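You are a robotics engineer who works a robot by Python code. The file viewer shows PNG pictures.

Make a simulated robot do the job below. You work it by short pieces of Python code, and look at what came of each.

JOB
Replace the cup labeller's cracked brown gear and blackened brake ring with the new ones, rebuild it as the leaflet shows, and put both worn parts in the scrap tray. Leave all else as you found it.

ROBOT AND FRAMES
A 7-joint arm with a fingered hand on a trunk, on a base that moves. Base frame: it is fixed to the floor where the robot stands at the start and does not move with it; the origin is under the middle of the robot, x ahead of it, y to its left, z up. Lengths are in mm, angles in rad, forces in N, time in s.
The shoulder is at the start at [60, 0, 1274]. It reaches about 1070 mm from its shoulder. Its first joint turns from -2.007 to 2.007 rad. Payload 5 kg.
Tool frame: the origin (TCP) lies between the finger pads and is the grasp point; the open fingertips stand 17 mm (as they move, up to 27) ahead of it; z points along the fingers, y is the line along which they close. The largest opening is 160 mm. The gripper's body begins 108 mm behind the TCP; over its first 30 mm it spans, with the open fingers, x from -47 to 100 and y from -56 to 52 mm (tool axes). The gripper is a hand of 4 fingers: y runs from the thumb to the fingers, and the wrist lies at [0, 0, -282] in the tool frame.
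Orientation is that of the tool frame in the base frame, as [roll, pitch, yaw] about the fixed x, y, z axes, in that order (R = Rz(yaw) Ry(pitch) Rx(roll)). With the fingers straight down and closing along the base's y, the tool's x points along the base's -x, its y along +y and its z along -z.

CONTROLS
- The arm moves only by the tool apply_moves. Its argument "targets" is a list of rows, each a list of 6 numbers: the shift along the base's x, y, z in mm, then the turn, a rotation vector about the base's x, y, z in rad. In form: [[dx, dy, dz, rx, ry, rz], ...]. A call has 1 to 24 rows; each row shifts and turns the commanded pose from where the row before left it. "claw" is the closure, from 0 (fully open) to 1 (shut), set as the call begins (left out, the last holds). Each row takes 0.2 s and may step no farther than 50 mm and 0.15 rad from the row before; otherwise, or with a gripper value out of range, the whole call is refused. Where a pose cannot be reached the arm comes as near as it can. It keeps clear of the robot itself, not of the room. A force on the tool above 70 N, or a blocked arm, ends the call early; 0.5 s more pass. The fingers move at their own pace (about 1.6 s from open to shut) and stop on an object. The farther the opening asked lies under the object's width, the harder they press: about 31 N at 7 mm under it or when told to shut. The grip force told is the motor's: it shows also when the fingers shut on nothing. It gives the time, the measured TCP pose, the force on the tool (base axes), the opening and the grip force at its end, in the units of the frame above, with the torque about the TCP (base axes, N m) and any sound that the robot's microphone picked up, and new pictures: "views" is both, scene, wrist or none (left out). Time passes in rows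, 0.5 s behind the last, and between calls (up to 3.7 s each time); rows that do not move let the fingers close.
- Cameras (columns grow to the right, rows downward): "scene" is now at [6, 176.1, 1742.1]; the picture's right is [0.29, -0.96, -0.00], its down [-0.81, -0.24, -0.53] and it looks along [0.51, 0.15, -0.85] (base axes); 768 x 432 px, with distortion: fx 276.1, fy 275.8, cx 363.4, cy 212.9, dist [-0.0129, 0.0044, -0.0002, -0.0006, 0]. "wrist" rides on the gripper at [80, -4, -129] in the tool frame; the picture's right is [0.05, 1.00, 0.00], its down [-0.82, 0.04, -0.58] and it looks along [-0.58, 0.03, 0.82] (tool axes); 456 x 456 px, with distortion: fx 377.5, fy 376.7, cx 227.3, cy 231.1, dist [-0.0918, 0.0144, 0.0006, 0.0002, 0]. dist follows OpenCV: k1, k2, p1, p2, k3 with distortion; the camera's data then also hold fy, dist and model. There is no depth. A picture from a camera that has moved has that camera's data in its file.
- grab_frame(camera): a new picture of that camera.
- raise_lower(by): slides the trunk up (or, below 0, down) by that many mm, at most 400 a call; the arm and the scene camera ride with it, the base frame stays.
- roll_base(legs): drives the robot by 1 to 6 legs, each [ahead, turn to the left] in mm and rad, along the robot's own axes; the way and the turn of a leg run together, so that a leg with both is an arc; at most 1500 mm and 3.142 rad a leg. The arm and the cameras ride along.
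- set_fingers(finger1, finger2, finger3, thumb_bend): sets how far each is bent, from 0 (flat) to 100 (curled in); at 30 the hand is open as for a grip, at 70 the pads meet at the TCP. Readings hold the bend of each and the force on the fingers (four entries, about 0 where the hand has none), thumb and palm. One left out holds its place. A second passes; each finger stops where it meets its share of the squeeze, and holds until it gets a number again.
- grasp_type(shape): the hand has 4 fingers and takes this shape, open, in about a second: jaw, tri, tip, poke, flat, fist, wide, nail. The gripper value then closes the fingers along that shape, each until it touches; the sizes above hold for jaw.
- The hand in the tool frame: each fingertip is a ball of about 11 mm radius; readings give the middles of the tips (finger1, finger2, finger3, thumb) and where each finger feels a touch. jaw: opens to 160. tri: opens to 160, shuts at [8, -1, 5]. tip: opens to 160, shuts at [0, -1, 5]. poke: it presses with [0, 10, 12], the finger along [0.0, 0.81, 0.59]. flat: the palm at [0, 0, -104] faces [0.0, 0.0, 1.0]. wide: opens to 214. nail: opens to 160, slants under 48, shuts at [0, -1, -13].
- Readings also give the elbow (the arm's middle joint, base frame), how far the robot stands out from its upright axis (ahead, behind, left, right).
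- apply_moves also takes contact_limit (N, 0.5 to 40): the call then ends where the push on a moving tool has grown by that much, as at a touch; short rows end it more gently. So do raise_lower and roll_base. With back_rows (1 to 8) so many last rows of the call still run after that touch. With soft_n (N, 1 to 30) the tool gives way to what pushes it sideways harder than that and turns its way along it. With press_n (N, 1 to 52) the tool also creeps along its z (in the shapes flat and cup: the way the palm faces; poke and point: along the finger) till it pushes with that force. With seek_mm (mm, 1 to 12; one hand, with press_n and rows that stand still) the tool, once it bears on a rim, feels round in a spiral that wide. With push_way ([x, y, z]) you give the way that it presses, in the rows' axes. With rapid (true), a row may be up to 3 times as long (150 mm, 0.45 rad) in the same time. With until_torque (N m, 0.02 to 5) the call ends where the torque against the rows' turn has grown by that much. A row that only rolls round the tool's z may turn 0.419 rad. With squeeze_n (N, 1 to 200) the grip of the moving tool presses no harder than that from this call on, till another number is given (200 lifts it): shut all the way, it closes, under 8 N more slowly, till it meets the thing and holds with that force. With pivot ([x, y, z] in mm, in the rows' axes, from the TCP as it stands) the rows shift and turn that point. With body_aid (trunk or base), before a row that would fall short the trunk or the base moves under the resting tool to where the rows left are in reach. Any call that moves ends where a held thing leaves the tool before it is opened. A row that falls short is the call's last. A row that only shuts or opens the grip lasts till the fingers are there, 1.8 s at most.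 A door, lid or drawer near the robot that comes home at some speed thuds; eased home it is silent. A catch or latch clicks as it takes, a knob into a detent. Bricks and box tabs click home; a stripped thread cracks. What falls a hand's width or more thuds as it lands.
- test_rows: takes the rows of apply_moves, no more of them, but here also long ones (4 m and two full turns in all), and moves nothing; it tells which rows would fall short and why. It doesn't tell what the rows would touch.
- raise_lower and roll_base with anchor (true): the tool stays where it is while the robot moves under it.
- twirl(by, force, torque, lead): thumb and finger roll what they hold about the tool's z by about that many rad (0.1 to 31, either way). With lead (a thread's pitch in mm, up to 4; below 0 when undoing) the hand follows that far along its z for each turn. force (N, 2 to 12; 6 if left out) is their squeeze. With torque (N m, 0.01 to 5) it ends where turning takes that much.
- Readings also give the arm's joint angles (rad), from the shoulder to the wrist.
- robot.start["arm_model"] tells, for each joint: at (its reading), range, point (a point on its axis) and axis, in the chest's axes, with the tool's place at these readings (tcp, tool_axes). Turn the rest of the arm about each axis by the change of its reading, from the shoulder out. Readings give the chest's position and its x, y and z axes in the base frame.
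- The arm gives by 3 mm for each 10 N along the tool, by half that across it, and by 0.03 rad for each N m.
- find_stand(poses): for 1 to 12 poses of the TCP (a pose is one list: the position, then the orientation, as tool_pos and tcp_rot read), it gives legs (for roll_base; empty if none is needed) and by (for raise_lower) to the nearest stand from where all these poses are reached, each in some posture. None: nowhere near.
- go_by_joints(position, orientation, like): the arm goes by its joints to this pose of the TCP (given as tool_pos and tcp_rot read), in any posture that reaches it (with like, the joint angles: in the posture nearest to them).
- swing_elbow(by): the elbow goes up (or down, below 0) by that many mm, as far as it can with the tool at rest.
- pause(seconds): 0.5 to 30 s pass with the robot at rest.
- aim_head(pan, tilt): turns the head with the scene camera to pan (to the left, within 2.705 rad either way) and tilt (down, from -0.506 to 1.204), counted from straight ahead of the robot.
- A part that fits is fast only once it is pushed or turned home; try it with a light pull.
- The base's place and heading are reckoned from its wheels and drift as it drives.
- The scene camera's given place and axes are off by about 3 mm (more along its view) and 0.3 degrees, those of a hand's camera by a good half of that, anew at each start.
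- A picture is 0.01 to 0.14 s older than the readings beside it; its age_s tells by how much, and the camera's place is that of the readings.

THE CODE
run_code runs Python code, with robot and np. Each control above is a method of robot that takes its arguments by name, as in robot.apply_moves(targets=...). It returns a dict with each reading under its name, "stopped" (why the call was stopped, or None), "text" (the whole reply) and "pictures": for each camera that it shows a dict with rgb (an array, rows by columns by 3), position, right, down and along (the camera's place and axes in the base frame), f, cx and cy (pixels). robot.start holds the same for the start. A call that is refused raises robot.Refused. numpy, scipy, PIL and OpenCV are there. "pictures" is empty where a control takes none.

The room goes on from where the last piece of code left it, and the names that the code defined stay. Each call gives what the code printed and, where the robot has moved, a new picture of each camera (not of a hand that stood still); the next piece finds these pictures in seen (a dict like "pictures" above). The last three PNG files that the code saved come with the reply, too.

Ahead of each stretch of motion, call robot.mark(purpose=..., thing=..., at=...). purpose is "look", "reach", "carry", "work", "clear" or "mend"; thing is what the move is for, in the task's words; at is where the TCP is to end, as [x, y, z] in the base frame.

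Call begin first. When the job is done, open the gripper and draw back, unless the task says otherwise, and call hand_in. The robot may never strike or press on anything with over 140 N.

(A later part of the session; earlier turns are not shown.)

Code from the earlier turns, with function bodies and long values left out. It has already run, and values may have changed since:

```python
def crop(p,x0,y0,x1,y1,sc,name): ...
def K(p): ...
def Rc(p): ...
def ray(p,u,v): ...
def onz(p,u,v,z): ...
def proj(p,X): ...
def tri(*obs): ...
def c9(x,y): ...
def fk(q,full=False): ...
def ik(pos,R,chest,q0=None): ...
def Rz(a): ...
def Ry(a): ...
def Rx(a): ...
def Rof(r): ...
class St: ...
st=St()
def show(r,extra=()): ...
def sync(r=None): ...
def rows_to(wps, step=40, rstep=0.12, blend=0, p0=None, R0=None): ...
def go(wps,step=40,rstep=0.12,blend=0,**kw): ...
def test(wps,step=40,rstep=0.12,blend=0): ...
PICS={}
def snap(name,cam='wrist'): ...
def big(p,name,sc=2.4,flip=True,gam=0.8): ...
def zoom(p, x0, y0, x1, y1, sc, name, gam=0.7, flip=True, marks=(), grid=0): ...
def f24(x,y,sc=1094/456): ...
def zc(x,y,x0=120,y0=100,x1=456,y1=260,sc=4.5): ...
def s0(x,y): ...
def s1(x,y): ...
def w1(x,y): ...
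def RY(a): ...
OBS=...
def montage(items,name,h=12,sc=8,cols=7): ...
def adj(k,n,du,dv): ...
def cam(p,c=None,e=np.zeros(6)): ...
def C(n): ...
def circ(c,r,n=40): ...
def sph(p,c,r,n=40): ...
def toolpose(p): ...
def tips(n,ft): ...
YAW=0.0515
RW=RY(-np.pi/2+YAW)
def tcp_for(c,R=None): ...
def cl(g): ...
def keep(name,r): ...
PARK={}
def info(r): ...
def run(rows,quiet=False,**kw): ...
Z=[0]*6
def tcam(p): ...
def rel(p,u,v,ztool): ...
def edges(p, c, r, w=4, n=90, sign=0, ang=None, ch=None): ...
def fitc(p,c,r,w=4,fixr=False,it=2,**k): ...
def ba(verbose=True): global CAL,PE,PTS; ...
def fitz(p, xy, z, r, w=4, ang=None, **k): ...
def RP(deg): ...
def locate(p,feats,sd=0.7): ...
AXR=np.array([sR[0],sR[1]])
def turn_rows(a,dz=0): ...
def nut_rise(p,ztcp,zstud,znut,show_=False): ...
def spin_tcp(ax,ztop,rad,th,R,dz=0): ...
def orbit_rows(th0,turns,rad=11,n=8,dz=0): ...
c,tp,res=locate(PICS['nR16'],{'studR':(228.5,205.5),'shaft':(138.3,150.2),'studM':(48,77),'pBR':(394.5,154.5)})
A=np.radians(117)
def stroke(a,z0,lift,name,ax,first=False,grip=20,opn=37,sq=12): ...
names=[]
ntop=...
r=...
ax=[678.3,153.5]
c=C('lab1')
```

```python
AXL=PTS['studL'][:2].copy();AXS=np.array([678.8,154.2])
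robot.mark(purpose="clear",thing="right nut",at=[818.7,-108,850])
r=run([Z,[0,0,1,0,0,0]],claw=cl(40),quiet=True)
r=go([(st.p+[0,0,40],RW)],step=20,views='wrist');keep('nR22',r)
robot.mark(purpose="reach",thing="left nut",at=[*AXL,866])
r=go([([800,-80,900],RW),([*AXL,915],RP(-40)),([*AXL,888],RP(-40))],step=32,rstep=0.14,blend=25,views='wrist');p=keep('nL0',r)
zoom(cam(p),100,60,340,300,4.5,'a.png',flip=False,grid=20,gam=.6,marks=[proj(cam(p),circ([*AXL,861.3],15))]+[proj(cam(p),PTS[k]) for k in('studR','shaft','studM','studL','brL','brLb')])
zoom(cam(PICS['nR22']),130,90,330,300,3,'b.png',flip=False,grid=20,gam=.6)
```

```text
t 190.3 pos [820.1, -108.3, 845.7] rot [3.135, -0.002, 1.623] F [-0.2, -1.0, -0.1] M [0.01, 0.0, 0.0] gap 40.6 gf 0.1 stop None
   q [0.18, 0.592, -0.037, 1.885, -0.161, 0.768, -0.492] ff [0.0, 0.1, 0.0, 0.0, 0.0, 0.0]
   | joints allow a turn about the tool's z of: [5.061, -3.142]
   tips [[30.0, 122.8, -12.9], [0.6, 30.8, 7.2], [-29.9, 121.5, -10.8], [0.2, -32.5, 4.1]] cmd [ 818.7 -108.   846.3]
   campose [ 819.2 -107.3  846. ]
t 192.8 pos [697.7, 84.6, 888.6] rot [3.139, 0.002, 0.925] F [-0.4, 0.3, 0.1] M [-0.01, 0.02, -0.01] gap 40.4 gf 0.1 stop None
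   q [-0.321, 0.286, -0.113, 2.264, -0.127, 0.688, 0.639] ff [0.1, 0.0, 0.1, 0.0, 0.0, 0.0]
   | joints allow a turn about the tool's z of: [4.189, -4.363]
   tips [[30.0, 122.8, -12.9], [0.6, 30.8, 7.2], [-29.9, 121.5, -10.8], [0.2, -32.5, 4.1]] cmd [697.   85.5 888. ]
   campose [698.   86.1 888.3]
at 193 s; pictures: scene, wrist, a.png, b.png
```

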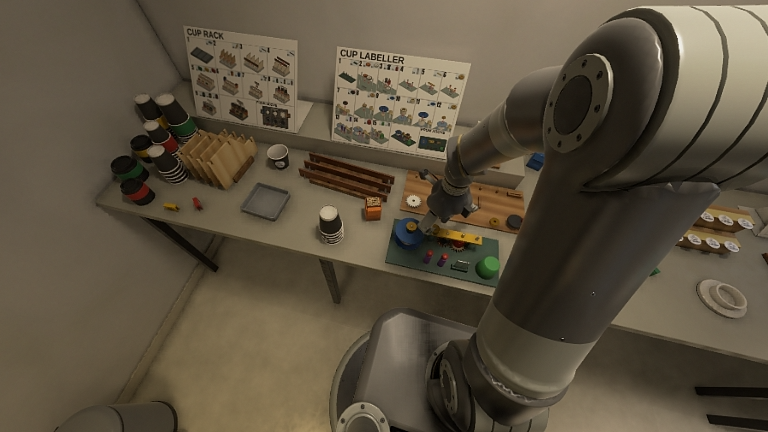

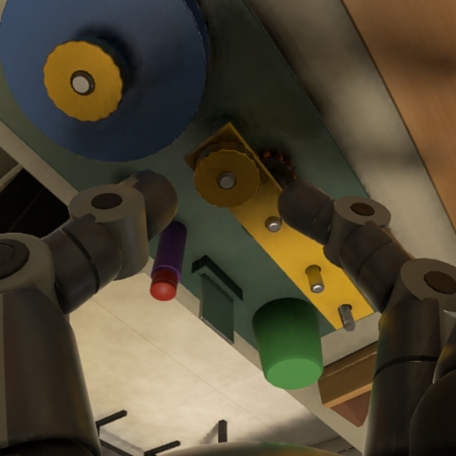

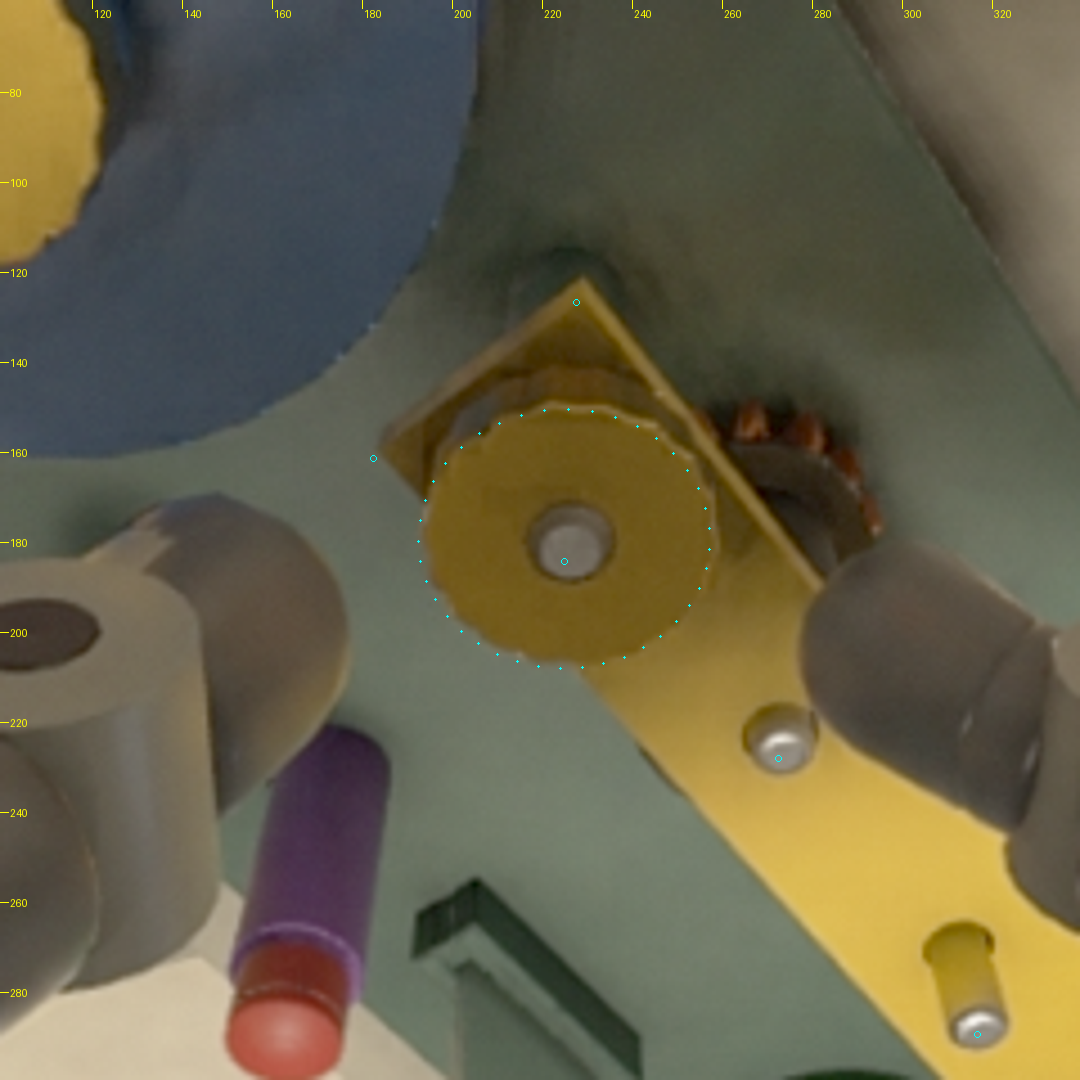

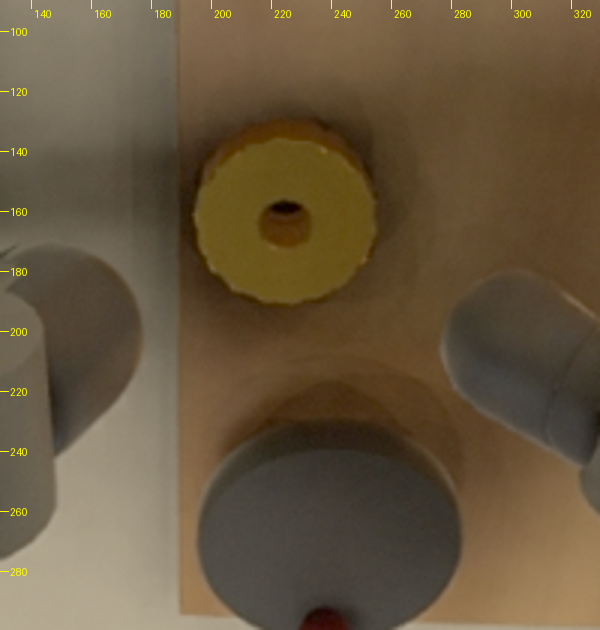

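```python
OBS['studL']['nL0']=(225.8,181.3);OBS['studM']['nL0']=(273.5,225.6);OBS['shaft']['nL0']=(317.5,288.2)
OBS['studS']={'nL0':(80.3,82.8),'lab2':(175.7,0.6)}
OBS['studR'].update({'nR3':(226.3,211.3),'nR15':(228,180)});OBS['shaft'].update({'nR3':(134.8,153.7),'nR15':(144,128.5)})
OBS['pBR'].update({'nR3':(393,164),'nR15':(383,137.5)});OBS['studM'].update({'nR3':(40.5,75.3),'nR15':(57.5,61.5)})
montage([(k+' '+n,PICS[n],OBS[k][n]) for k,n in [('studL','nL0'),('studM','nL0'),('shaft','nL0'),('studS','nL0'),('studS','lab2'),('studR','nR3'),('studR','nR15'),('shaft','nR3'),('shaft','nR15'),('pBR','nR3'),('pBR','nR15'),('studM','nR3'),('studM','nR15')]],'a.png')
ba()
def pose_of(n): return toolpose(PICS[n])[0]+Rc(PICS[n])@PE[n][:3]
print(pose_of('nL0'),st.p)
```

```text
cal [ 0.7  -0.12 -0.33 -0.73 -2.58  1.01] sd [0.39 0.95 1.25 1.58 1.26 1.4 ]
studL [697.4  85.4 864.9] [0.4 0.4 1.6] [0.0, 0.1, 0.2, 0.2]
studM [699.7  43.5 851.8] [0.3 0.3 1.6] [0.2, 0.1, 0.3, 0.4, 0.3, 0.3, 0.5, 0.3]
gear [825.4 165.2 797.1] [0.6 0.5 1.8] [0.2, 0.2, 0.1]
bFL [784.1 202.5 785.6] [0.6 0.6 1.9] [0.5, 0.4]
bBL [963.8 211.6 788.7] [1.3 0.7 2.2] [0.9, 0.7]
bFR [ 805.  -215.7  786.7] [0.5 0.6 1.7] [0.1, 0.3, 0.1, 0.4, 0.4]
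pBR [ 756.9 -125.5  791.3] [0.4 0.4 1.7] [0.1, 0.2, 0.2, 0.2, 0.1, 0.5, 1.2, 0.0, 0.7]
pFR [ 599.3 -133.5  791.7] [0.5 0.5 1.7] [0.3, 0.2]
cap1 [619.3  84.1 853.7] [0.4 0.4 1.6] [0.0, 0.0]
knob [702.5 -17.  894.5] [0.4 0.4 1.6] [0.4, 0.3]
peg1 [938.6 175.6 800.7] [1.1 0.6 2. ] [0.1, 0.1]
peg3 [944.7  59.9 800.3] [1.  0.6 1.9] [0.2, 0.2]
peg6 [ 953.8 -113.7  799.2] [0.8 0.7 1.8] [0.5, 0.6, 0.2]
brL [682.6 100.4 848.8] [0.4 0.4 1.6] [0.3, 0.2, 0.1]
brLb [710.9 103.1 850.7] [0.4 0.8 2.4] [0.5, 0.4]
rail1 [859.9  51.6 796. ] [0.6 0.5 1.8] [0.1, 0.1, 0.1]
studR [703.6 -41.3 864.7] [0.3 0.3 1.6] [0.3, 0.3, 0.3, 0.1, 0.2, 0.1]
shaft [701.7   0.6 864.7] [0.3 0.3 1.6] [0.5, 0.3, 0.3, 0.4, 0.2]
studS [679.4 154.  875.2] [0.5 0.5 1.9] [0.4, 0.3]
{'W1': [-0.1, 0.4, -0.8], 'cr0': [0.7, -0.3, 0.0], 'cr3': [0.1, -0.3, 0.2], 'cr6': [0.4, -0.4, 0.0], 'lab0': [-0.5, 0.4, 0.3], 'lab1': [-0.2, 0.1, -0.4], 'lab2': [0.2, 0.2, 0.1], 'nL0': [-0.2, 0.9, 1.0], 'nR0': [-1.2, -0.1, 0.4], 'nR1': [0.0, 0.3, -0.2], 'nR15': [-0.3, 0.6, -0.9], 'nR2': [0.7, -0.8, -0.1], 'nR3': [0.3, -1.0, 0.2]}
[697.14  85.06 888.04] [697.03  85.46 888.  ]
at 193 s; pictures: a.png
```

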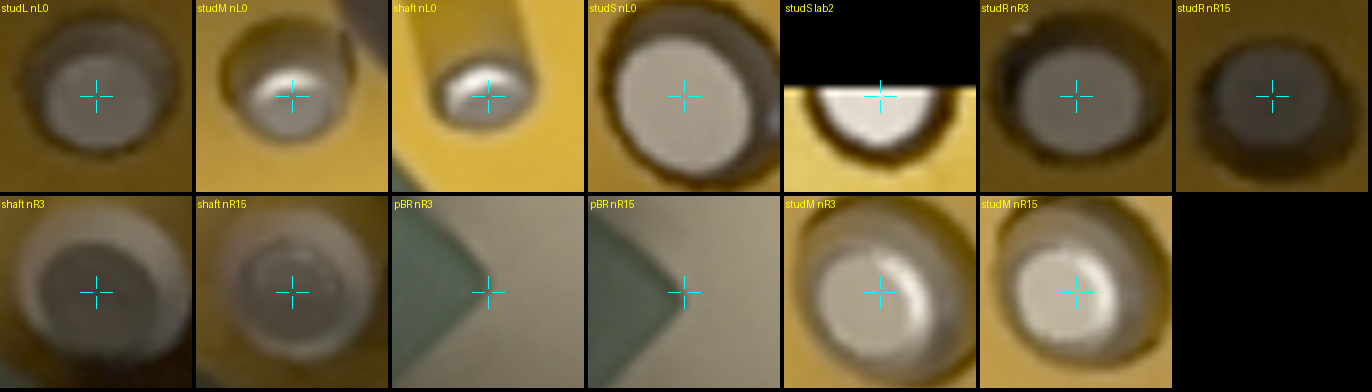

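```python
for a in [('studL','nL0',.1,.7),('studM','nL0',0,.9),('shaft','nL0',-.2,.3),('studS','nL0',0,.9),('studS','lab2',-.2,-1.2),('studR','nR3',.5,.4),('studR','nR15',0,.1),('shaft','nR3',.3,.9),('shaft','nR15',0,.2),('pBR','nR3',.4,-.2),('studM','nR3',-.9,1),('studM','nR15',-1.5,.4)]: adj(*a)
ba(False);print({k:PTS[k].round(1) for k in('studL','studM','shaft','studR','studS')})
AXL=PTS['studL'][:2].copy();AXR=PTS['studR'][:2].copy();AXS=PTS['studS'][:2].copy()
st.p=0.5*(st.p+pose_of('nL0'))
r=go([([*AXL,866.3],RP(-40))],step=10,claw=cl(37),quiet=True)
robot.mark(purpose="work",thing="left nut",at=[*AXL,874])
r=run([Z,Z],claw=cl(18),squeeze_n=22,views='wrist');keep('nL1',r)
r=run([[0,0,0,0,0,0.04]]*2,views='wrist')
```

```text
cal [ 0.49 -0.13 -0.38 -0.84 -1.92  1.46] sd [0.38 0.95 1.25 1.57 1.22 1.39]
{'studL': array([697.3,  85.4, 865.1]), 'studM': array([699.5,  43.6, 852.3]), 'shaft': array([701.7,   0.6, 864.8]), 'studR': array([703.6, -41.3, 864.8]), 'studS': array([679.1, 154.3, 875.1])}
t 195.5 pos [699.1, 86.3, 865.8] rot [3.13, 0.001, 0.929] F [1.0, 2.1, -0.2] M [-0.06, -0.2, 0.09] gap 24.3 gf 22.4 stop None
   q [-0.319, 0.337, -0.108, 2.272, -0.099, 0.611, 0.651] ff [0.1, 19.4, 0.0, 0.0, 19.5, 0.1]
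   | mean force: [0.49, 0.81, 0.06]
   | touch: [-, [-2.6, 17.6, 13.0], -, [-0.7, -14.4, 3.2]]
   | joints allow a turn about the tool's z of: [4.189, -4.363]
   tips [[30.2, 108.2, -2.0], [0.1, 23.2, 6.1], [-31.0, 108.2, -1.9], [-0.5, -24.2, 4.1]] cmd [697.3  85.4 866.3]
   campose [698.9  87.5 865.7]
t 196.3 pos [698.8, 85.9, 865.8] rot [3.136, -0.002, 0.998] F [0.8, 3.0, 0.1] M [-0.01, -0.04, 0.0] gap 24.1 gf 21.9 stop None
   q [-0.298, 0.337, -0.089, 2.272, -0.105, 0.614, 0.583] ff [0.1, 18.9, 0.0, 0.0, 20.5, 0.0]
   | touch: [-, [-1.0, 14.8, 8.5], -, [-1.0, -15.3, 4.3]]
   | joints allow a turn about the tool's z of: [4.189, -4.363]
   tips [[30.1, 106.6, -0.2], [-0.7, 21.5, 5.7], [-30.1, 100.7, 2.0], [-0.5, -24.2, 4.1]] cmd [697.3  85.4 866.3]
   campose [698.3  86.8 867.4]
at 196 s; pictures: scene, wrist
```

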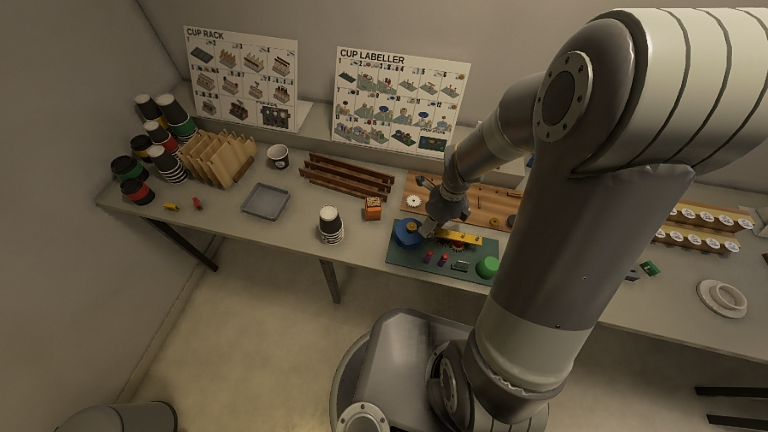

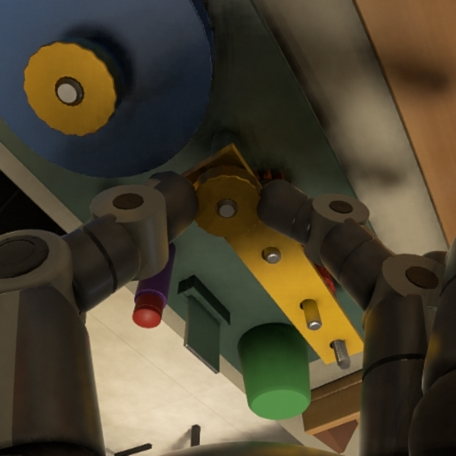

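```python
def phi(): 
    y=st.R[:,1];return np.degrees(np.arctan2(y[1],y[0])-YAW)
r=run(turn_rows(np.radians(68-phi()),3.0),squeeze_n=14,views='wrist');keep('nL2',r)
tot=np.radians(108);A=np.radians(122);names=[]
for i in range(3,9):
    ntop=861.5+tot*1.25/6.283
    r=stroke(A,max(869.3,ntop+3.2),0.4,'nL%d'%i,AXL,grip=19);names.append('nL%d'%i);tot+=A
    if r['stopped'] or np.linalg.norm(r['force'])>7: break
print(tot)
montage([(n,PICS[n],(225.5,197)) for n in ['nL2']+names],'a.png',h=48,sc=4,cols=4)
```

```text
t 197.8 pos [688.3, 87.4, 867.4] rot [-3.138, -0.021, 2.8] F [-19.9, 6.0, -0.5] M [-0.01, 0.39, -0.48] gap 22.7 gf 13.8 stop None
   q [0.079, 0.349, 0.321, 2.276, -0.353, 0.653, -1.011] ff [0.1, 10.2, 0.0, 0.1, 22.0, 0.0]
   | touch: [-, [-2.4, 13.8, 5.5], -, [-6.5, -25.1, 17.1]]
   | joints allow a turn about the tool's z of: [6.109, -2.443]
   tips [[30.1, 106.6, -0.2], [0.3, 18.8, 5.5], [-29.9, 93.9, 4.6], [0.1, -23.1, 3.0]] cmd [697.3  85.4 869.3]
   campose [687.2  88.4 866.6]
nL3 t 203.8 [697.3  85.4 869.7] [697.5  86.  869.2] [0.0, 0.0, 0.8] -0.05 25.9 9.9 ['touch: [-, [0.0, 13.2, 6.3], -, [-0.3, -13.9, 4.9]]'] None
nL4 t 209.0 [697.3  85.4 869.7] [697.2  85.8 869.6] [-2.9, -1.1, 0.8] -0.06 23.9 10.3 ['touch: [-, [-0.4, 13.9, 5.8], -, [0.1, -15.2, 4.5]]'] None
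nL5 t 214.3 [697.3  85.4 869.7] [697.   86.1 869.6] [-2.6, -0.8, -0.2] -0.04 24.9 9.7 ['touch: [-, [-0.5, 13.9, 5.1], -, [0.8, -15.4, 4.8]]'] None
nL6 t 219.8 [697.3  85.4 869.7] [697.5  85.5 869.6] [-1.4, -1.1, 0.4] 0.01 26.0 9.8 ['touch: [-, [-0.3, 14.2, 5.7], -, [0.1, -15.0, 4.5]]'] None
nL7 t 225.1 [697.3  85.4 869.7] [697.   85.4 869.5] [-2.7, 1.2, -0.7] -0.05 25.5 11.1 ['touch: [-, [0.2, 14.0, 6.0], -, [-0.1, -15.2, 3.9]]'] None
nL8 t 230.3 [697.3  85.4 869.7] [696.9  85.3 869.3] [-2.0, 0.4, -0.5] -0.06 26.2 9.8 ['touch: [-, [0.4, 13.4, 5.5], -, [-0.7, -14.9, 3.5]]'] None
14.660765716752366
at 230 s; pictures: scene, wrist, a.png
```

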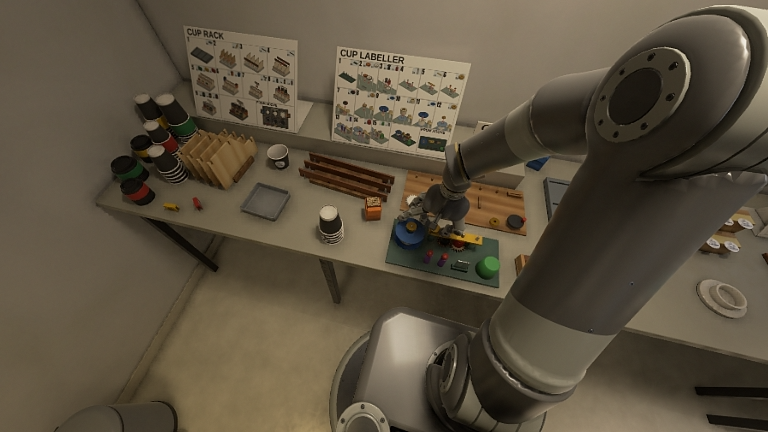

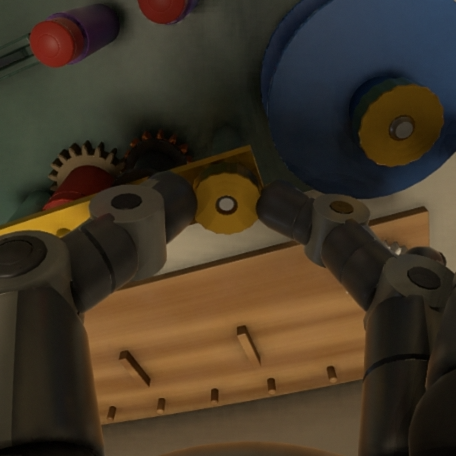

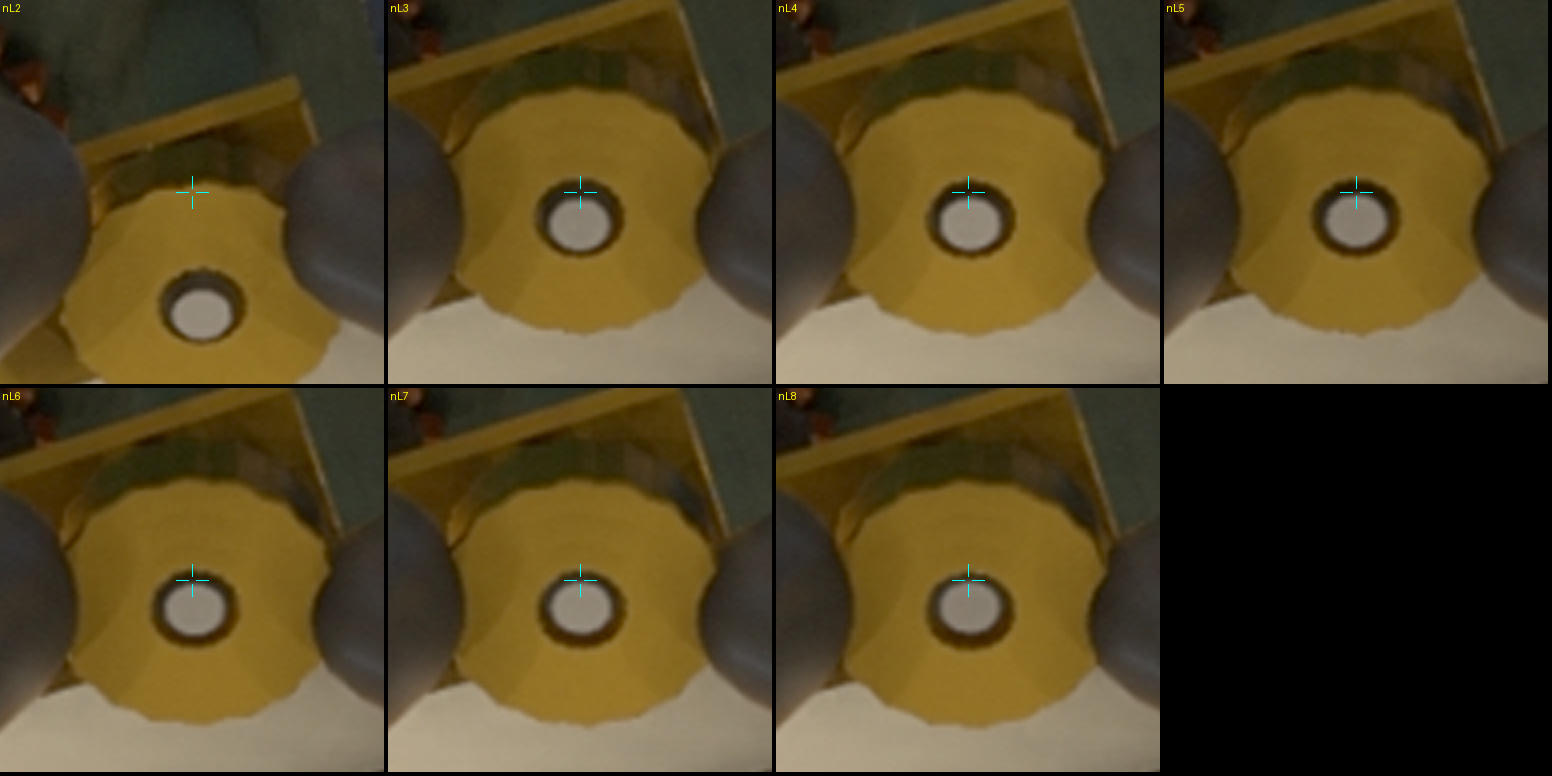

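```python
names=[]
for i in range(9,20):
    ntop=861.5+tot*1.25/6.283;pull=tot+A>26.5
    r=stroke(A,max(869.3,ntop+3.2),3.0 if pull else 0.4,'nL%d'%i,AXL,grip=19);names.append('nL%d'%i);tot+=A
    if r['stopped'] or np.linalg.norm(r['force'])>8 or (pull and r['force'][2]>-1.8): break
print(tot)
montage([(n,PICS[n],(225.5,197)) for n in names],'a.png',h=48,sc=4,cols=4)
```

```text
nL9 t 235.3 [697.3  85.4 869.7] [696.7  85.1 869.6] [-3.1, -1.2, 0.3] -0.04 25.6 9.6 ['touch: [-, [0.9, 14.2, 5.7], -, [0.7, -14.8, 3.5]]'] None
nL10 t 240.5 [697.3  85.4 869.7] [697.4  85.3 868.8] [-2.8, 0.9, -0.6] -0.01 24.9 10.7 ['touch: [-, [-0.2, 14.4, 5.9], -, [-0.5, -15.2, 4.1]]'] None
nL11 t 245.7 [697.3  85.4 869.7] [697.2  86.  869.6] [-2.5, -1.5, 0.8] -0.02 26.5 9.6 ['touch: [-, [0.3, 14.0, 5.1], -, [-0.1, -15.1, 4.3]]'] None
nL12 t 250.9 [697.3  85.4 869.7] [696.6  86.1 869.5] [-2.7, -0.8, 0.5] 0.0 26.0 9.2 ['touch: [-, [-0.4, 13.7, 6.0], -, [-0.3, -15.2, 4.1]]'] None
nL13 t 256.0 [697.3  85.4 869.7] [697.3  86.1 870.6] [-2.7, -0.4, -0.2] -0.03 25.9 10.6 ['touch: [-, [-0.1, 13.0, 6.0], -, [1.0, -15.9, 4.8]]'] None
nL14 t 261.4 [697.3  85.4 872.7] [697.6  86.8 872.5] [-0.2, -0.6, -1.1] -0.03 25.3 10.3 ['touch: [-, [-0.8, 15.3, 6.5], -, [2.0, -14.2, 3.9]]'] None
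27.43657584135085
at 261 s; pictures: scene, wrist, a.png
```

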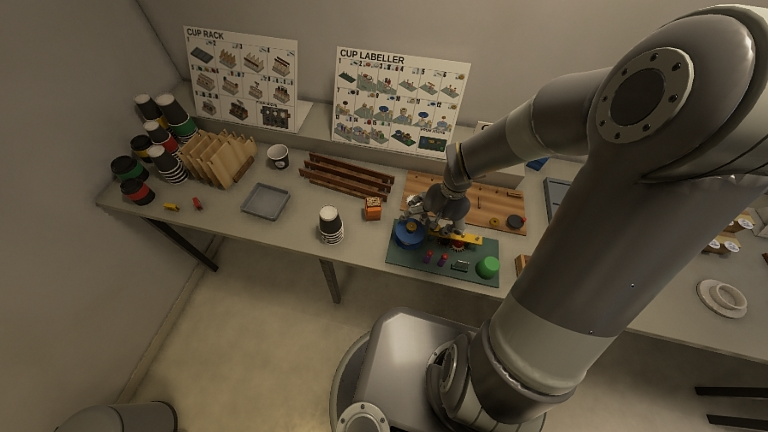

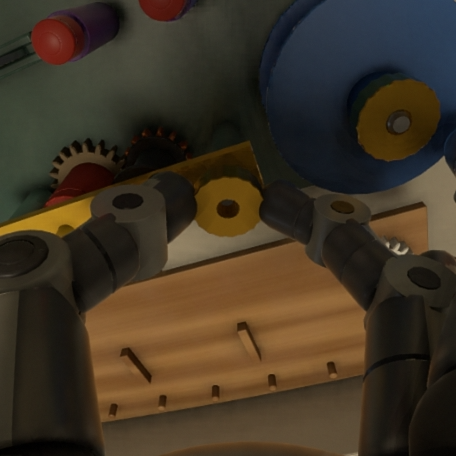

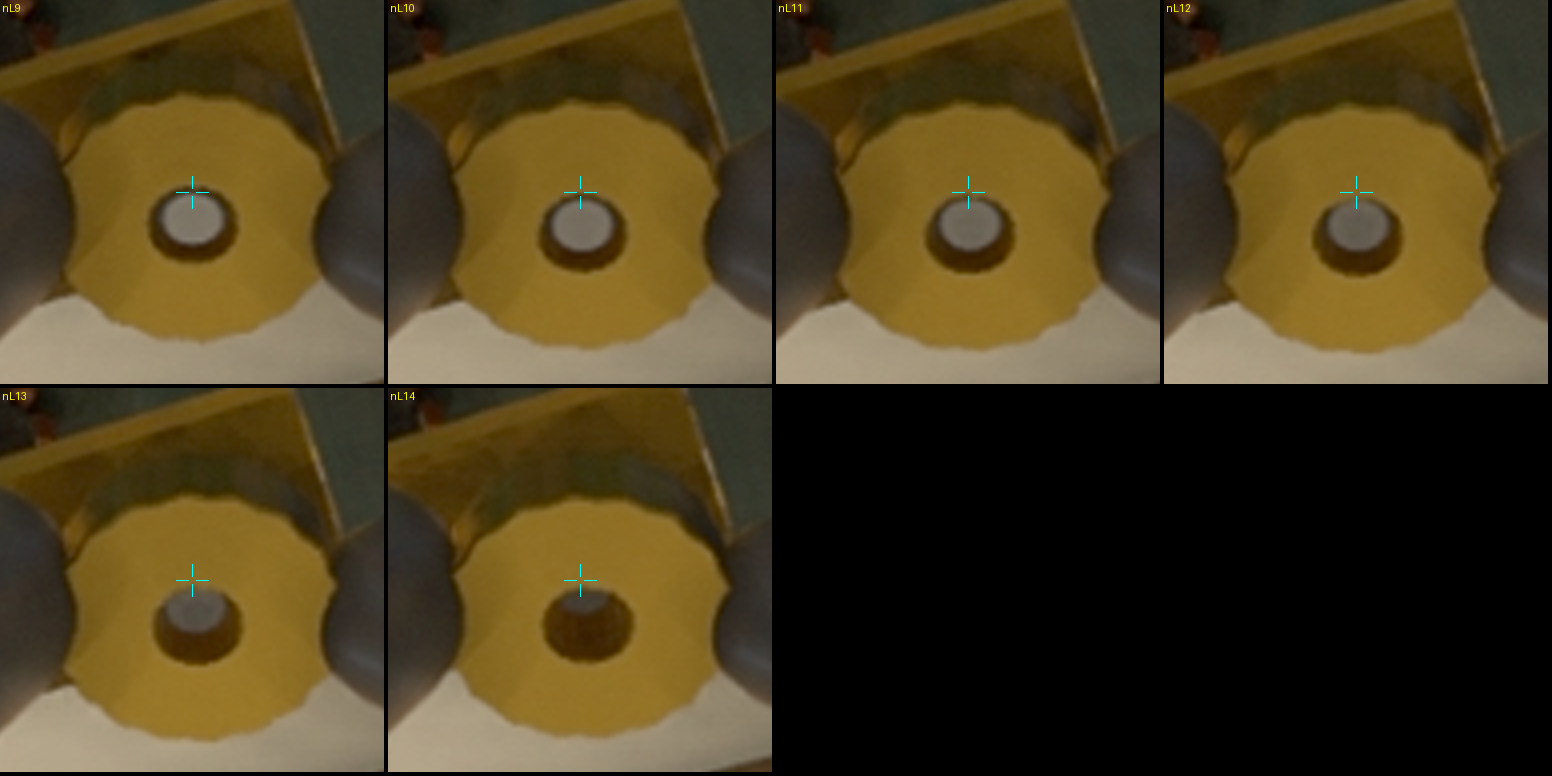

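```python
print([onz(C('lab0'),*f24(*uv),796).round(1) for uv in((485,376),(489,314),(712,378),(703,315))])
robot.mark(purpose="carry",thing="left nut",at=[808,100,805])
r=run([[0,0,4,0,0,0]]*3,contact_limit=6,views='wrist');keep('nL15',r)
if not r['stopped']:
    T=np.array([808.3,100,811.])
    r=go([(st.p+[0,0,25],RP(55)),([808.3,100,895],RW),(T,RW)],step=25,rstep=0.14,blend=30,quiet=True)
    r=run([[0,0,-1.5,0,0,0]]*8,contact_limit=2.5,views='wrist');p=keep('nL16',r)
```

```text
[array([861.9,  51.8, 796. ]), array([906.6,  53.8, 796. ]), array([866.4, -56.9, 796. ]), array([911.8, -55.2, 796. ])]
t 262.5 pos [696.9, 84.7, 886.1] rot [3.138, 0.003, 2.807] F [-0.6, -0.2, -0.9] M [-0.02, -0.03, 0.02] gap 25.3 gf 11.8 stop None
   q [0.077, 0.305, 0.318, 2.265, -0.342, 0.682, -1.047] ff [0.0, 10.4, 0.0, 0.1, 10.5, 0.1]
   | touch: [-, [-0.7, 14.3, 5.9], -, [1.1, -14.4, 4.0]]
   | joints allow a turn about the tool's z of: [6.109, -2.443]
   tips [[30.2, 93.6, 4.5], [0.7, 22.1, 6.6], [-29.9, 95.4, 4.1], [0.0, -24.0, 3.4]] cmd [697.3  85.4 884.7]
   campose [697.3  85.1 885.1]
t 267.1 pos [809.2, 99.0, 807.4] rot [3.137, 0.0, 1.621] F [-1.2, -0.8, 0.1] M [-0.02, -0.02, 0.0] gap 25.5 gf 12.0 stop stopped in row 6: the force on the tool changed by as much as was asked; the commanded pose now lies on the row's line, as far along as the tool got
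   q [-0.15, 0.653, 0.054, 1.92, -0.23, 0.66, 0.026] ff [0.0, 13.0, 0.0, 0.0, 11.5, 0.1]
   | touch: [-, [0.2, 15.0, 7.6], -, [1.1, -14.4, 4.0]]
   | joints allow a turn about the tool's z of: [4.538, -3.665]
   | stopped in row 6: the force on the tool changed by as much as was asked; the commanded pose now lies on the row's line, as far along as the tool got
   tips [[30.2, 93.6, 4.5], [0.7, 22.1, 6.6], [-29.9, 95.4, 4.1], [0.0, -24.0, 3.4]] cmd [808.3 100.  806.5]
   campose [809.9 100.3 805.5]
at 267 s; pictures: scene, wrist
```

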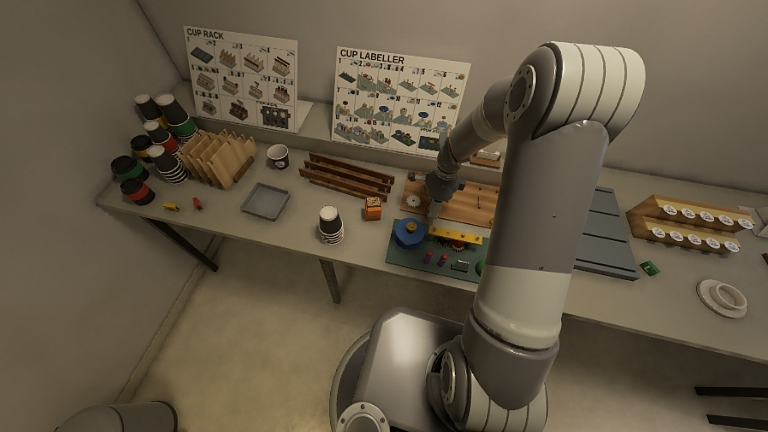

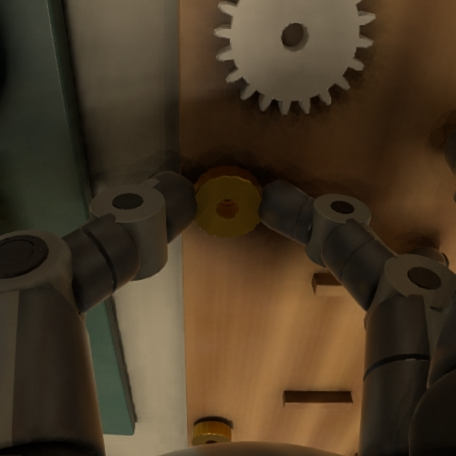

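```python
PARK['nutL']=st.p.copy()
robot.mark(purpose="clear",thing="left nut",at=[808.3,100,860])
r=run([Z,[0,0,1,0,0,0]],claw=cl(40),quiet=True)
r=go([(st.p+[0,0,45],RW),([790,80,900],RW)],step=24,blend=20,views='wrist',quiet=True);keep('nL17',r)
UB=np.r_[AXL-AXR,0];print(np.linalg.norm(UB));UB/=np.linalg.norm(UB);YB=np.arctan2(-UB[0],UB[1]);print(YB)
BC=np.r_[(AXL+AXR)/2,849.3];RB=RY(-np.pi/2+YB)
TB=BC+5.5*UB+[0.3,0,5.6]
robot.mark(purpose="reach",thing="bridge",at=TB.tolist())
r=robot.grasp_type(shape='jaw');st.r=r
r=go([(TB+[0,0,48],RB),(TB+[0,0,25],RB)],step=18,blend=15,claw=cl(46),squeeze_n=20,views='wrist');p=keep('br0',r)
zoom(cam(p),90,0,370,330,3.6,'a.png',flip=False,grid=20,gam=.6,marks=[proj(cam(p),PTS[k]) for k in('studR','shaft','studM','studL')])
big(PICS['nL17'],'b.png',sc=1.6,flip=False)
```

```text
126.8732713393282
0.04948290848856038
t 274.5 pos [701.2, 27.7, 878.3] rot [3.139, 0.0, 1.621] F [0.1, 0.1, 0.1] M [0.0, 0.0, -0.01] gap 49.9 gf 6.8 stop None
   q [-0.024, 0.298, 0.047, 2.281, -0.192, 0.649, -0.126] ff [0.1, 0.0, 0.0, 0.0, 0.1, 0.0]
   | joints allow a turn about the tool's z of: [5.061, -3.491]
   tips [[30.0, 32.8, 5.9], [-0.1, 33.7, 5.6], [-28.9, 33.2, 6.3], [0.7, -39.1, 3.9]] cmd [700.5  27.6 879.9]
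   campose [700.8  28.3 877.8]
at 274 s; pictures: scene, wrist, a.png, b.png
```

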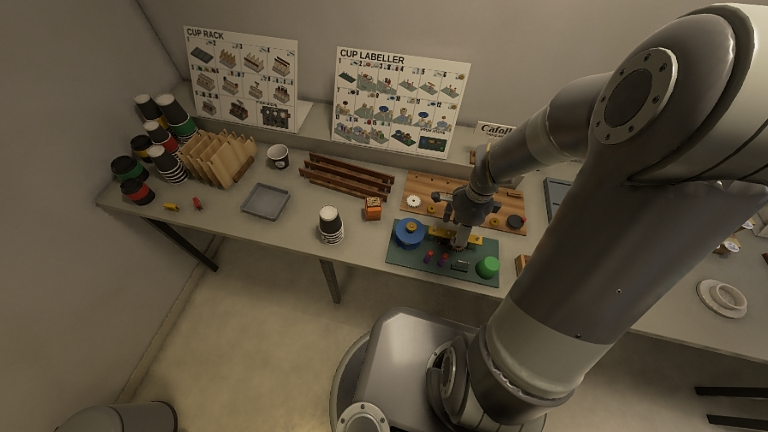

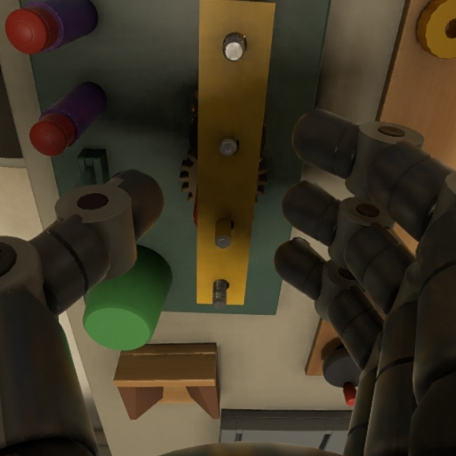

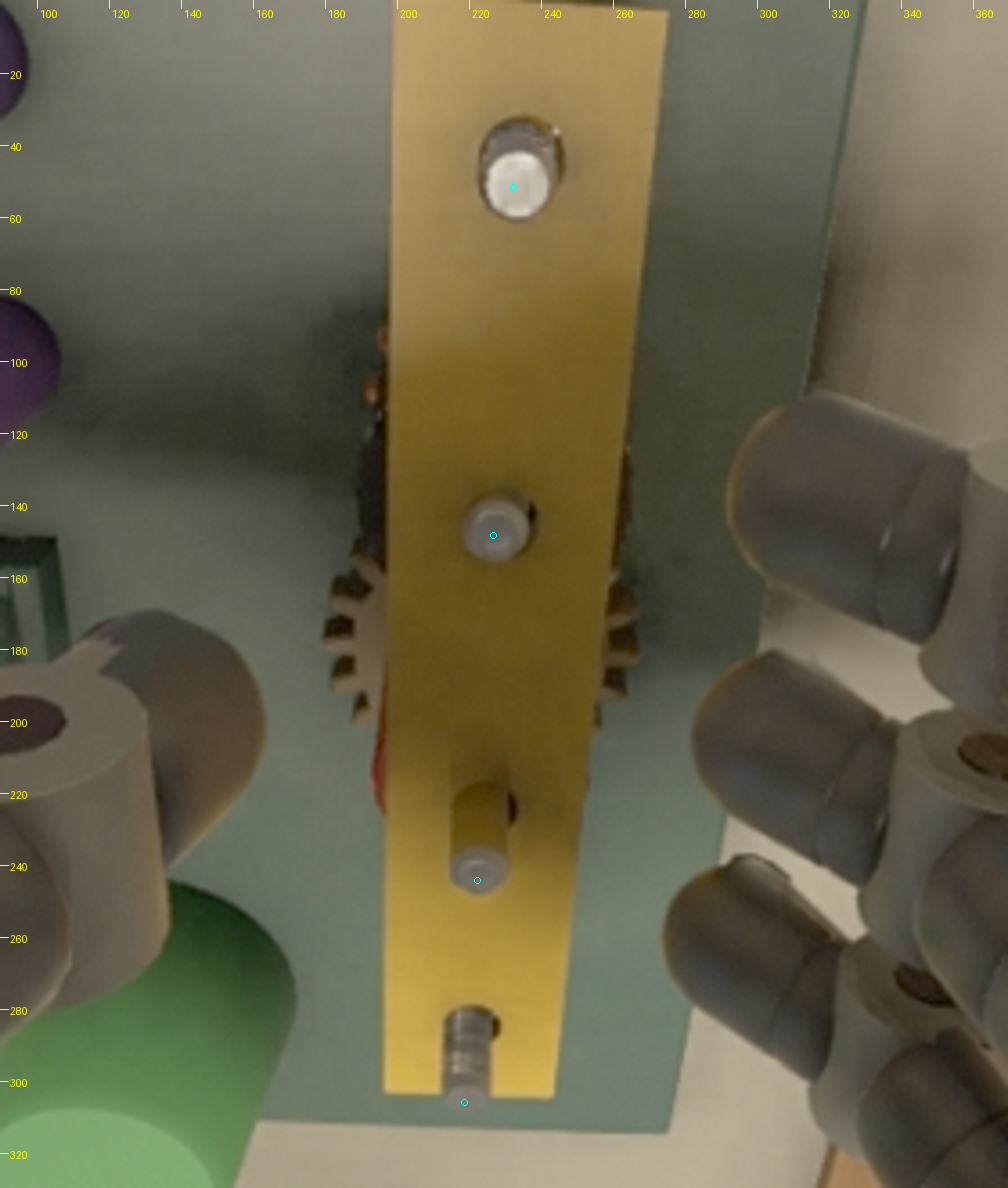

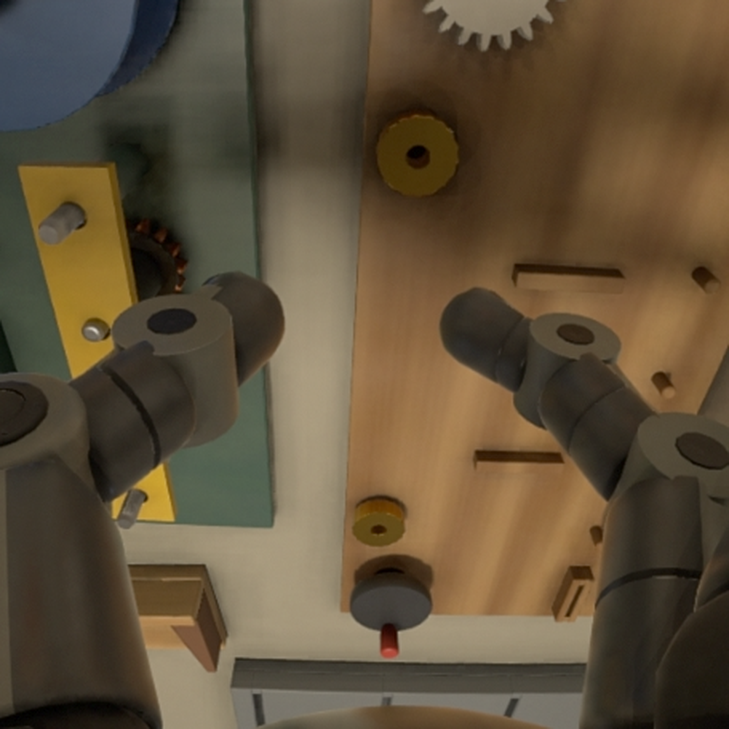

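```python
c,tp,res=locate(p,{'studR':(219.3,305),'shaft':(222.7,242),'studM':(227.3,147),'studL':(233.3,50.7)});print(tp,res)
st.p=st.p+0.7*((2*tp+np.array(r['tool_pos']))/3-st.p);print(st.p)
r=go([(TB+[0.3,0,0],RB)],step=10,claw=cl(38),views='wrist');keep('br1',r)
robot.mark(purpose="carry",thing="bridge",at=[886.5,4,805.5])
r=run([Z,Z],claw=cl(18),squeeze_n=20,views='wrist');keep('br2',r);BR_G=st.m.copy()
r=run([[0,0,2,0,0,0]]*2+[[0,0,4,0,0,0]]*6,contact_limit=6,views='wrist');p=keep('br3',r)
zoom(cam(PICS['br2']),90,0,370,345,3,'a.png',flip=False,grid=20,gam=.6)
zoom(cam(p),90,0,370,345,3,'b.png',flip=False,grid=20,gam=.6)
```

```text
[700.49  27.96 878.57] [-0.1 -0.6  0.1  0.7  0.1  0.1 -0.1 -0.2]
[700.66  27.78 878.91]
t 275.7 pos [701.2, 27.1, 853.3] rot [3.139, 0.0, 1.621] F [0.1, 0.2, -0.5] M [-0.03, -0.01, 0.0] gap 38.1 gf 0.0 stop None
   q [-0.028, 0.356, 0.044, 2.286, -0.178, 0.578, -0.101] ff [0.1, 0.0, 0.0, 0.1, 0.0, 0.0]
   | joints allow a turn about the tool's z of: [4.887, -3.665]
   tips [[30.4, 30.8, 5.8], [-0.2, 30.3, 5.8], [-31.1, 30.3, 5.9], [-0.2, -32.0, 4.4]] cmd [700.8  27.6 854.9]
   campose [701.7  27.7 853.9]
t 276.9 pos [701.2, 27.1, 853.2] rot [3.139, 0.0, 1.621] F [-0.2, -0.3, 0.2] M [0.06, -0.02, 0.02] gap 24.6 gf 19.7 stop None
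   q [-0.028, 0.356, 0.045, 2.286, -0.178, 0.576, -0.101] ff [5.5, 6.4, 6.1, 0.1, 17.8, 0.1]
   | mean force: [0.23, -0.04, -0.09]
   | touch: [[30.2, 13.3, 5.8], [-0.1, 13.4, 5.2], [-30.0, 13.3, 5.9], [0.6, -15.3, 4.7]]
   | joints allow a turn about the tool's z of: [4.887, -3.665]
   tips [[29.6, 21.3, 6.1], [0.2, 20.9, 6.3], [-29.9, 20.2, 5.7], [-0.2, -24.7, 4.3]] cmd [700.8  27.6 854.9]
   campose [701.6  27.7 853.9]
t 278.9 pos [700.5, 27.9, 882.5] rot [3.139, 0.0, 1.621] F [-0.2, -0.4, -1.6] M [-0.02, 0.03, -0.01] gap 24.6 gf 19.8 stop None
   q [-0.023, 0.29, 0.049, 2.278, -0.194, 0.663, -0.133] ff [5.9, 6.0, 6.1, 0.1, 17.9, 0.0]
   | touch: [[30.4, 13.2, 5.5], [0.1, 12.8, 5.9], [-30.0, 12.5, 6.3], [0.3, -15.3, 4.9]]
   | joints allow a turn about the tool's z of: [5.061, -3.491]
   tips [[29.6, 21.3, 6.1], [0.2, 20.9, 6.3], [-29.9, 20.2, 5.7], [-0.2, -24.7, 4.3]] cmd [700.8  27.6 882.9]
   campose [700.   27.  882.4]
at 279 s; pictures: scene, wrist, a.png, b.png
```

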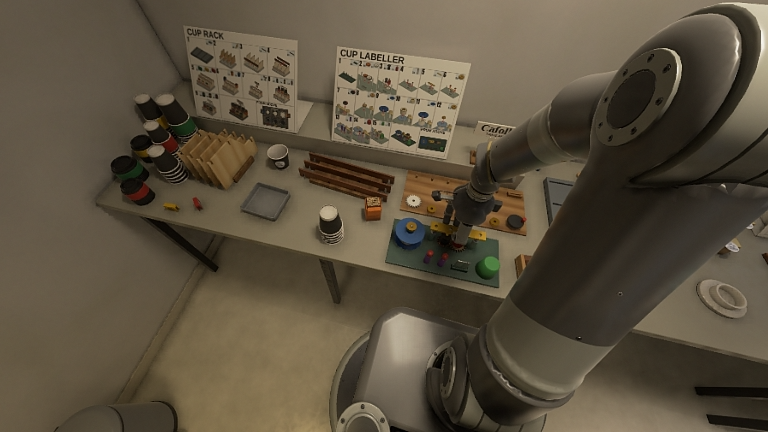

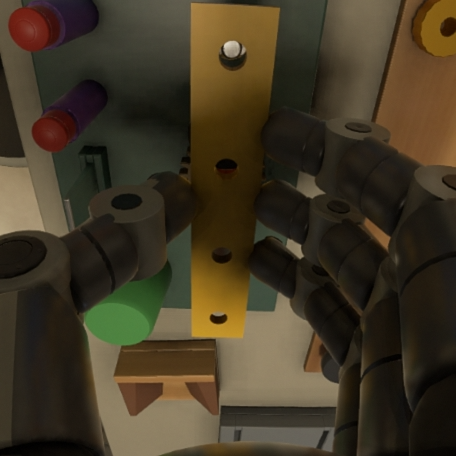

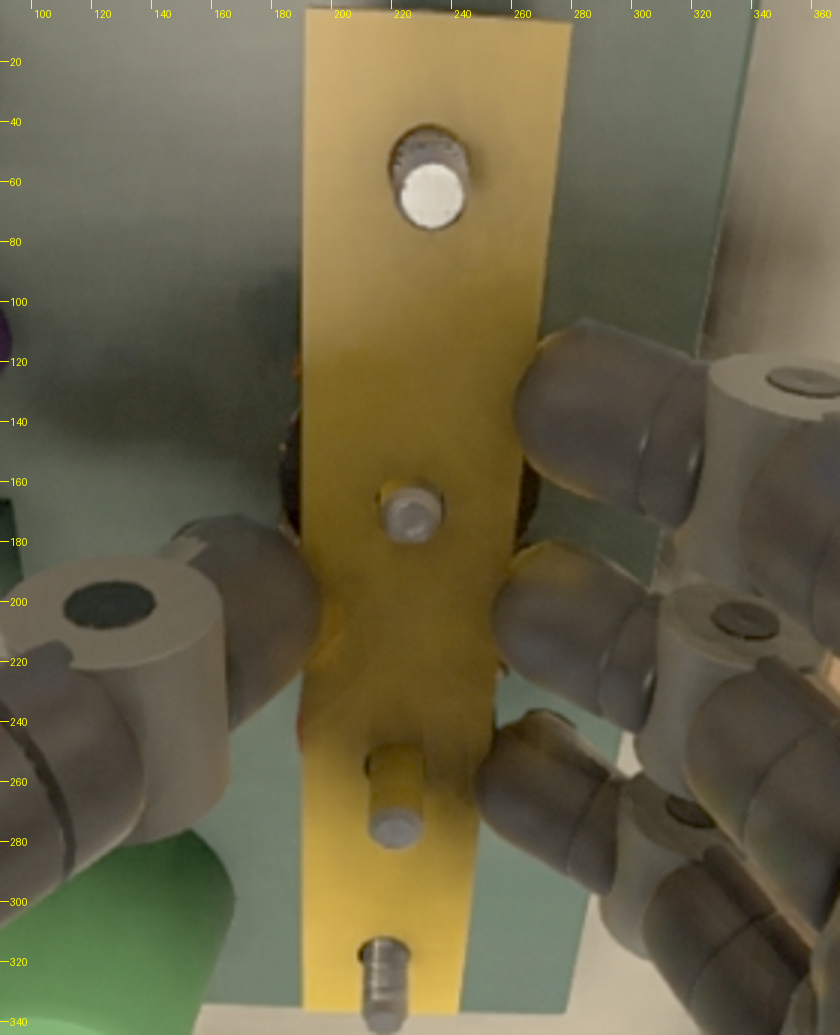

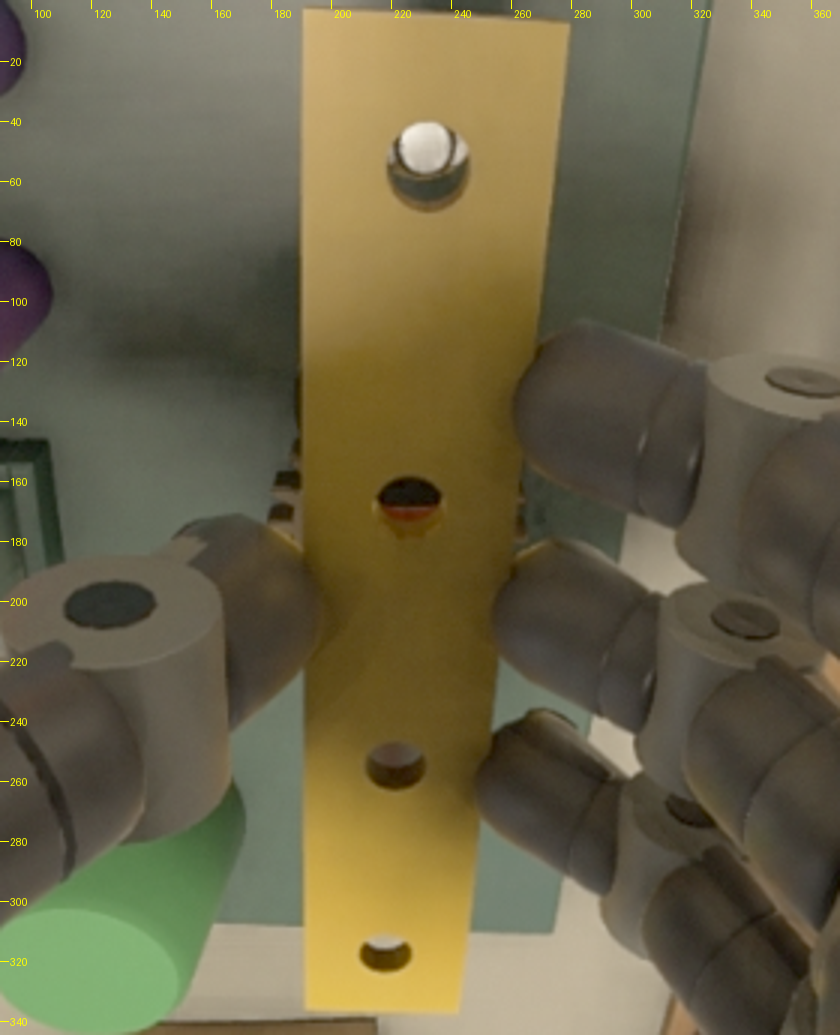

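```python
T=np.array([879.5,3.6,812.])
r=go([(st.p+[15,0,12],RB),([879.5,3.6,880],RB),(T,RB)],step=25,blend=40,quiet=True)
r=run([[0,0,-1.5,0,0,0]]*8,contact_limit=2.5,views='wrist');p=keep('br4',r)
big(p,'a.png',flip=False,gam=.6)
```

```text
t 283.1 pos [880.9, 2.2, 808.5] rot [3.137, -0.001, 1.621] F [0.7, -0.1, 1.8] M [0.0, 0.01, 0.01] gap 24.0 gf 19.6 stop stopped in row 4: the force on the tool changed by as much as was asked; the commanded pose now lies on the row's line, as far along as the tool got
   q [0.017, 0.749, 0.03, 1.707, -0.237, 0.794, -0.232] ff [5.7, 6.6, 5.7, 0.0, 18.2, 0.1]
   | touch: [[30.6, 13.0, 5.5], [-0.4, 13.2, 5.2], [-30.4, 12.0, 6.1], [0.1, -14.3, 5.0]]
   | joints allow a turn about the tool's z of: [4.538, -3.316]
   | stopped in row 4: the force on the tool changed by as much as was asked; the commanded pose now lies on the row's line, as far along as the tool got
   tips [[29.6, 21.3, 6.1], [0.2, 20.9, 6.3], [-29.9, 20.2, 5.7], [-0.2, -24.7, 4.3]] cmd [879.5   3.6 808.8]
   campose [879.5   2.9 809. ]
at 283 s; pictures: scene, wrist, a.png
```

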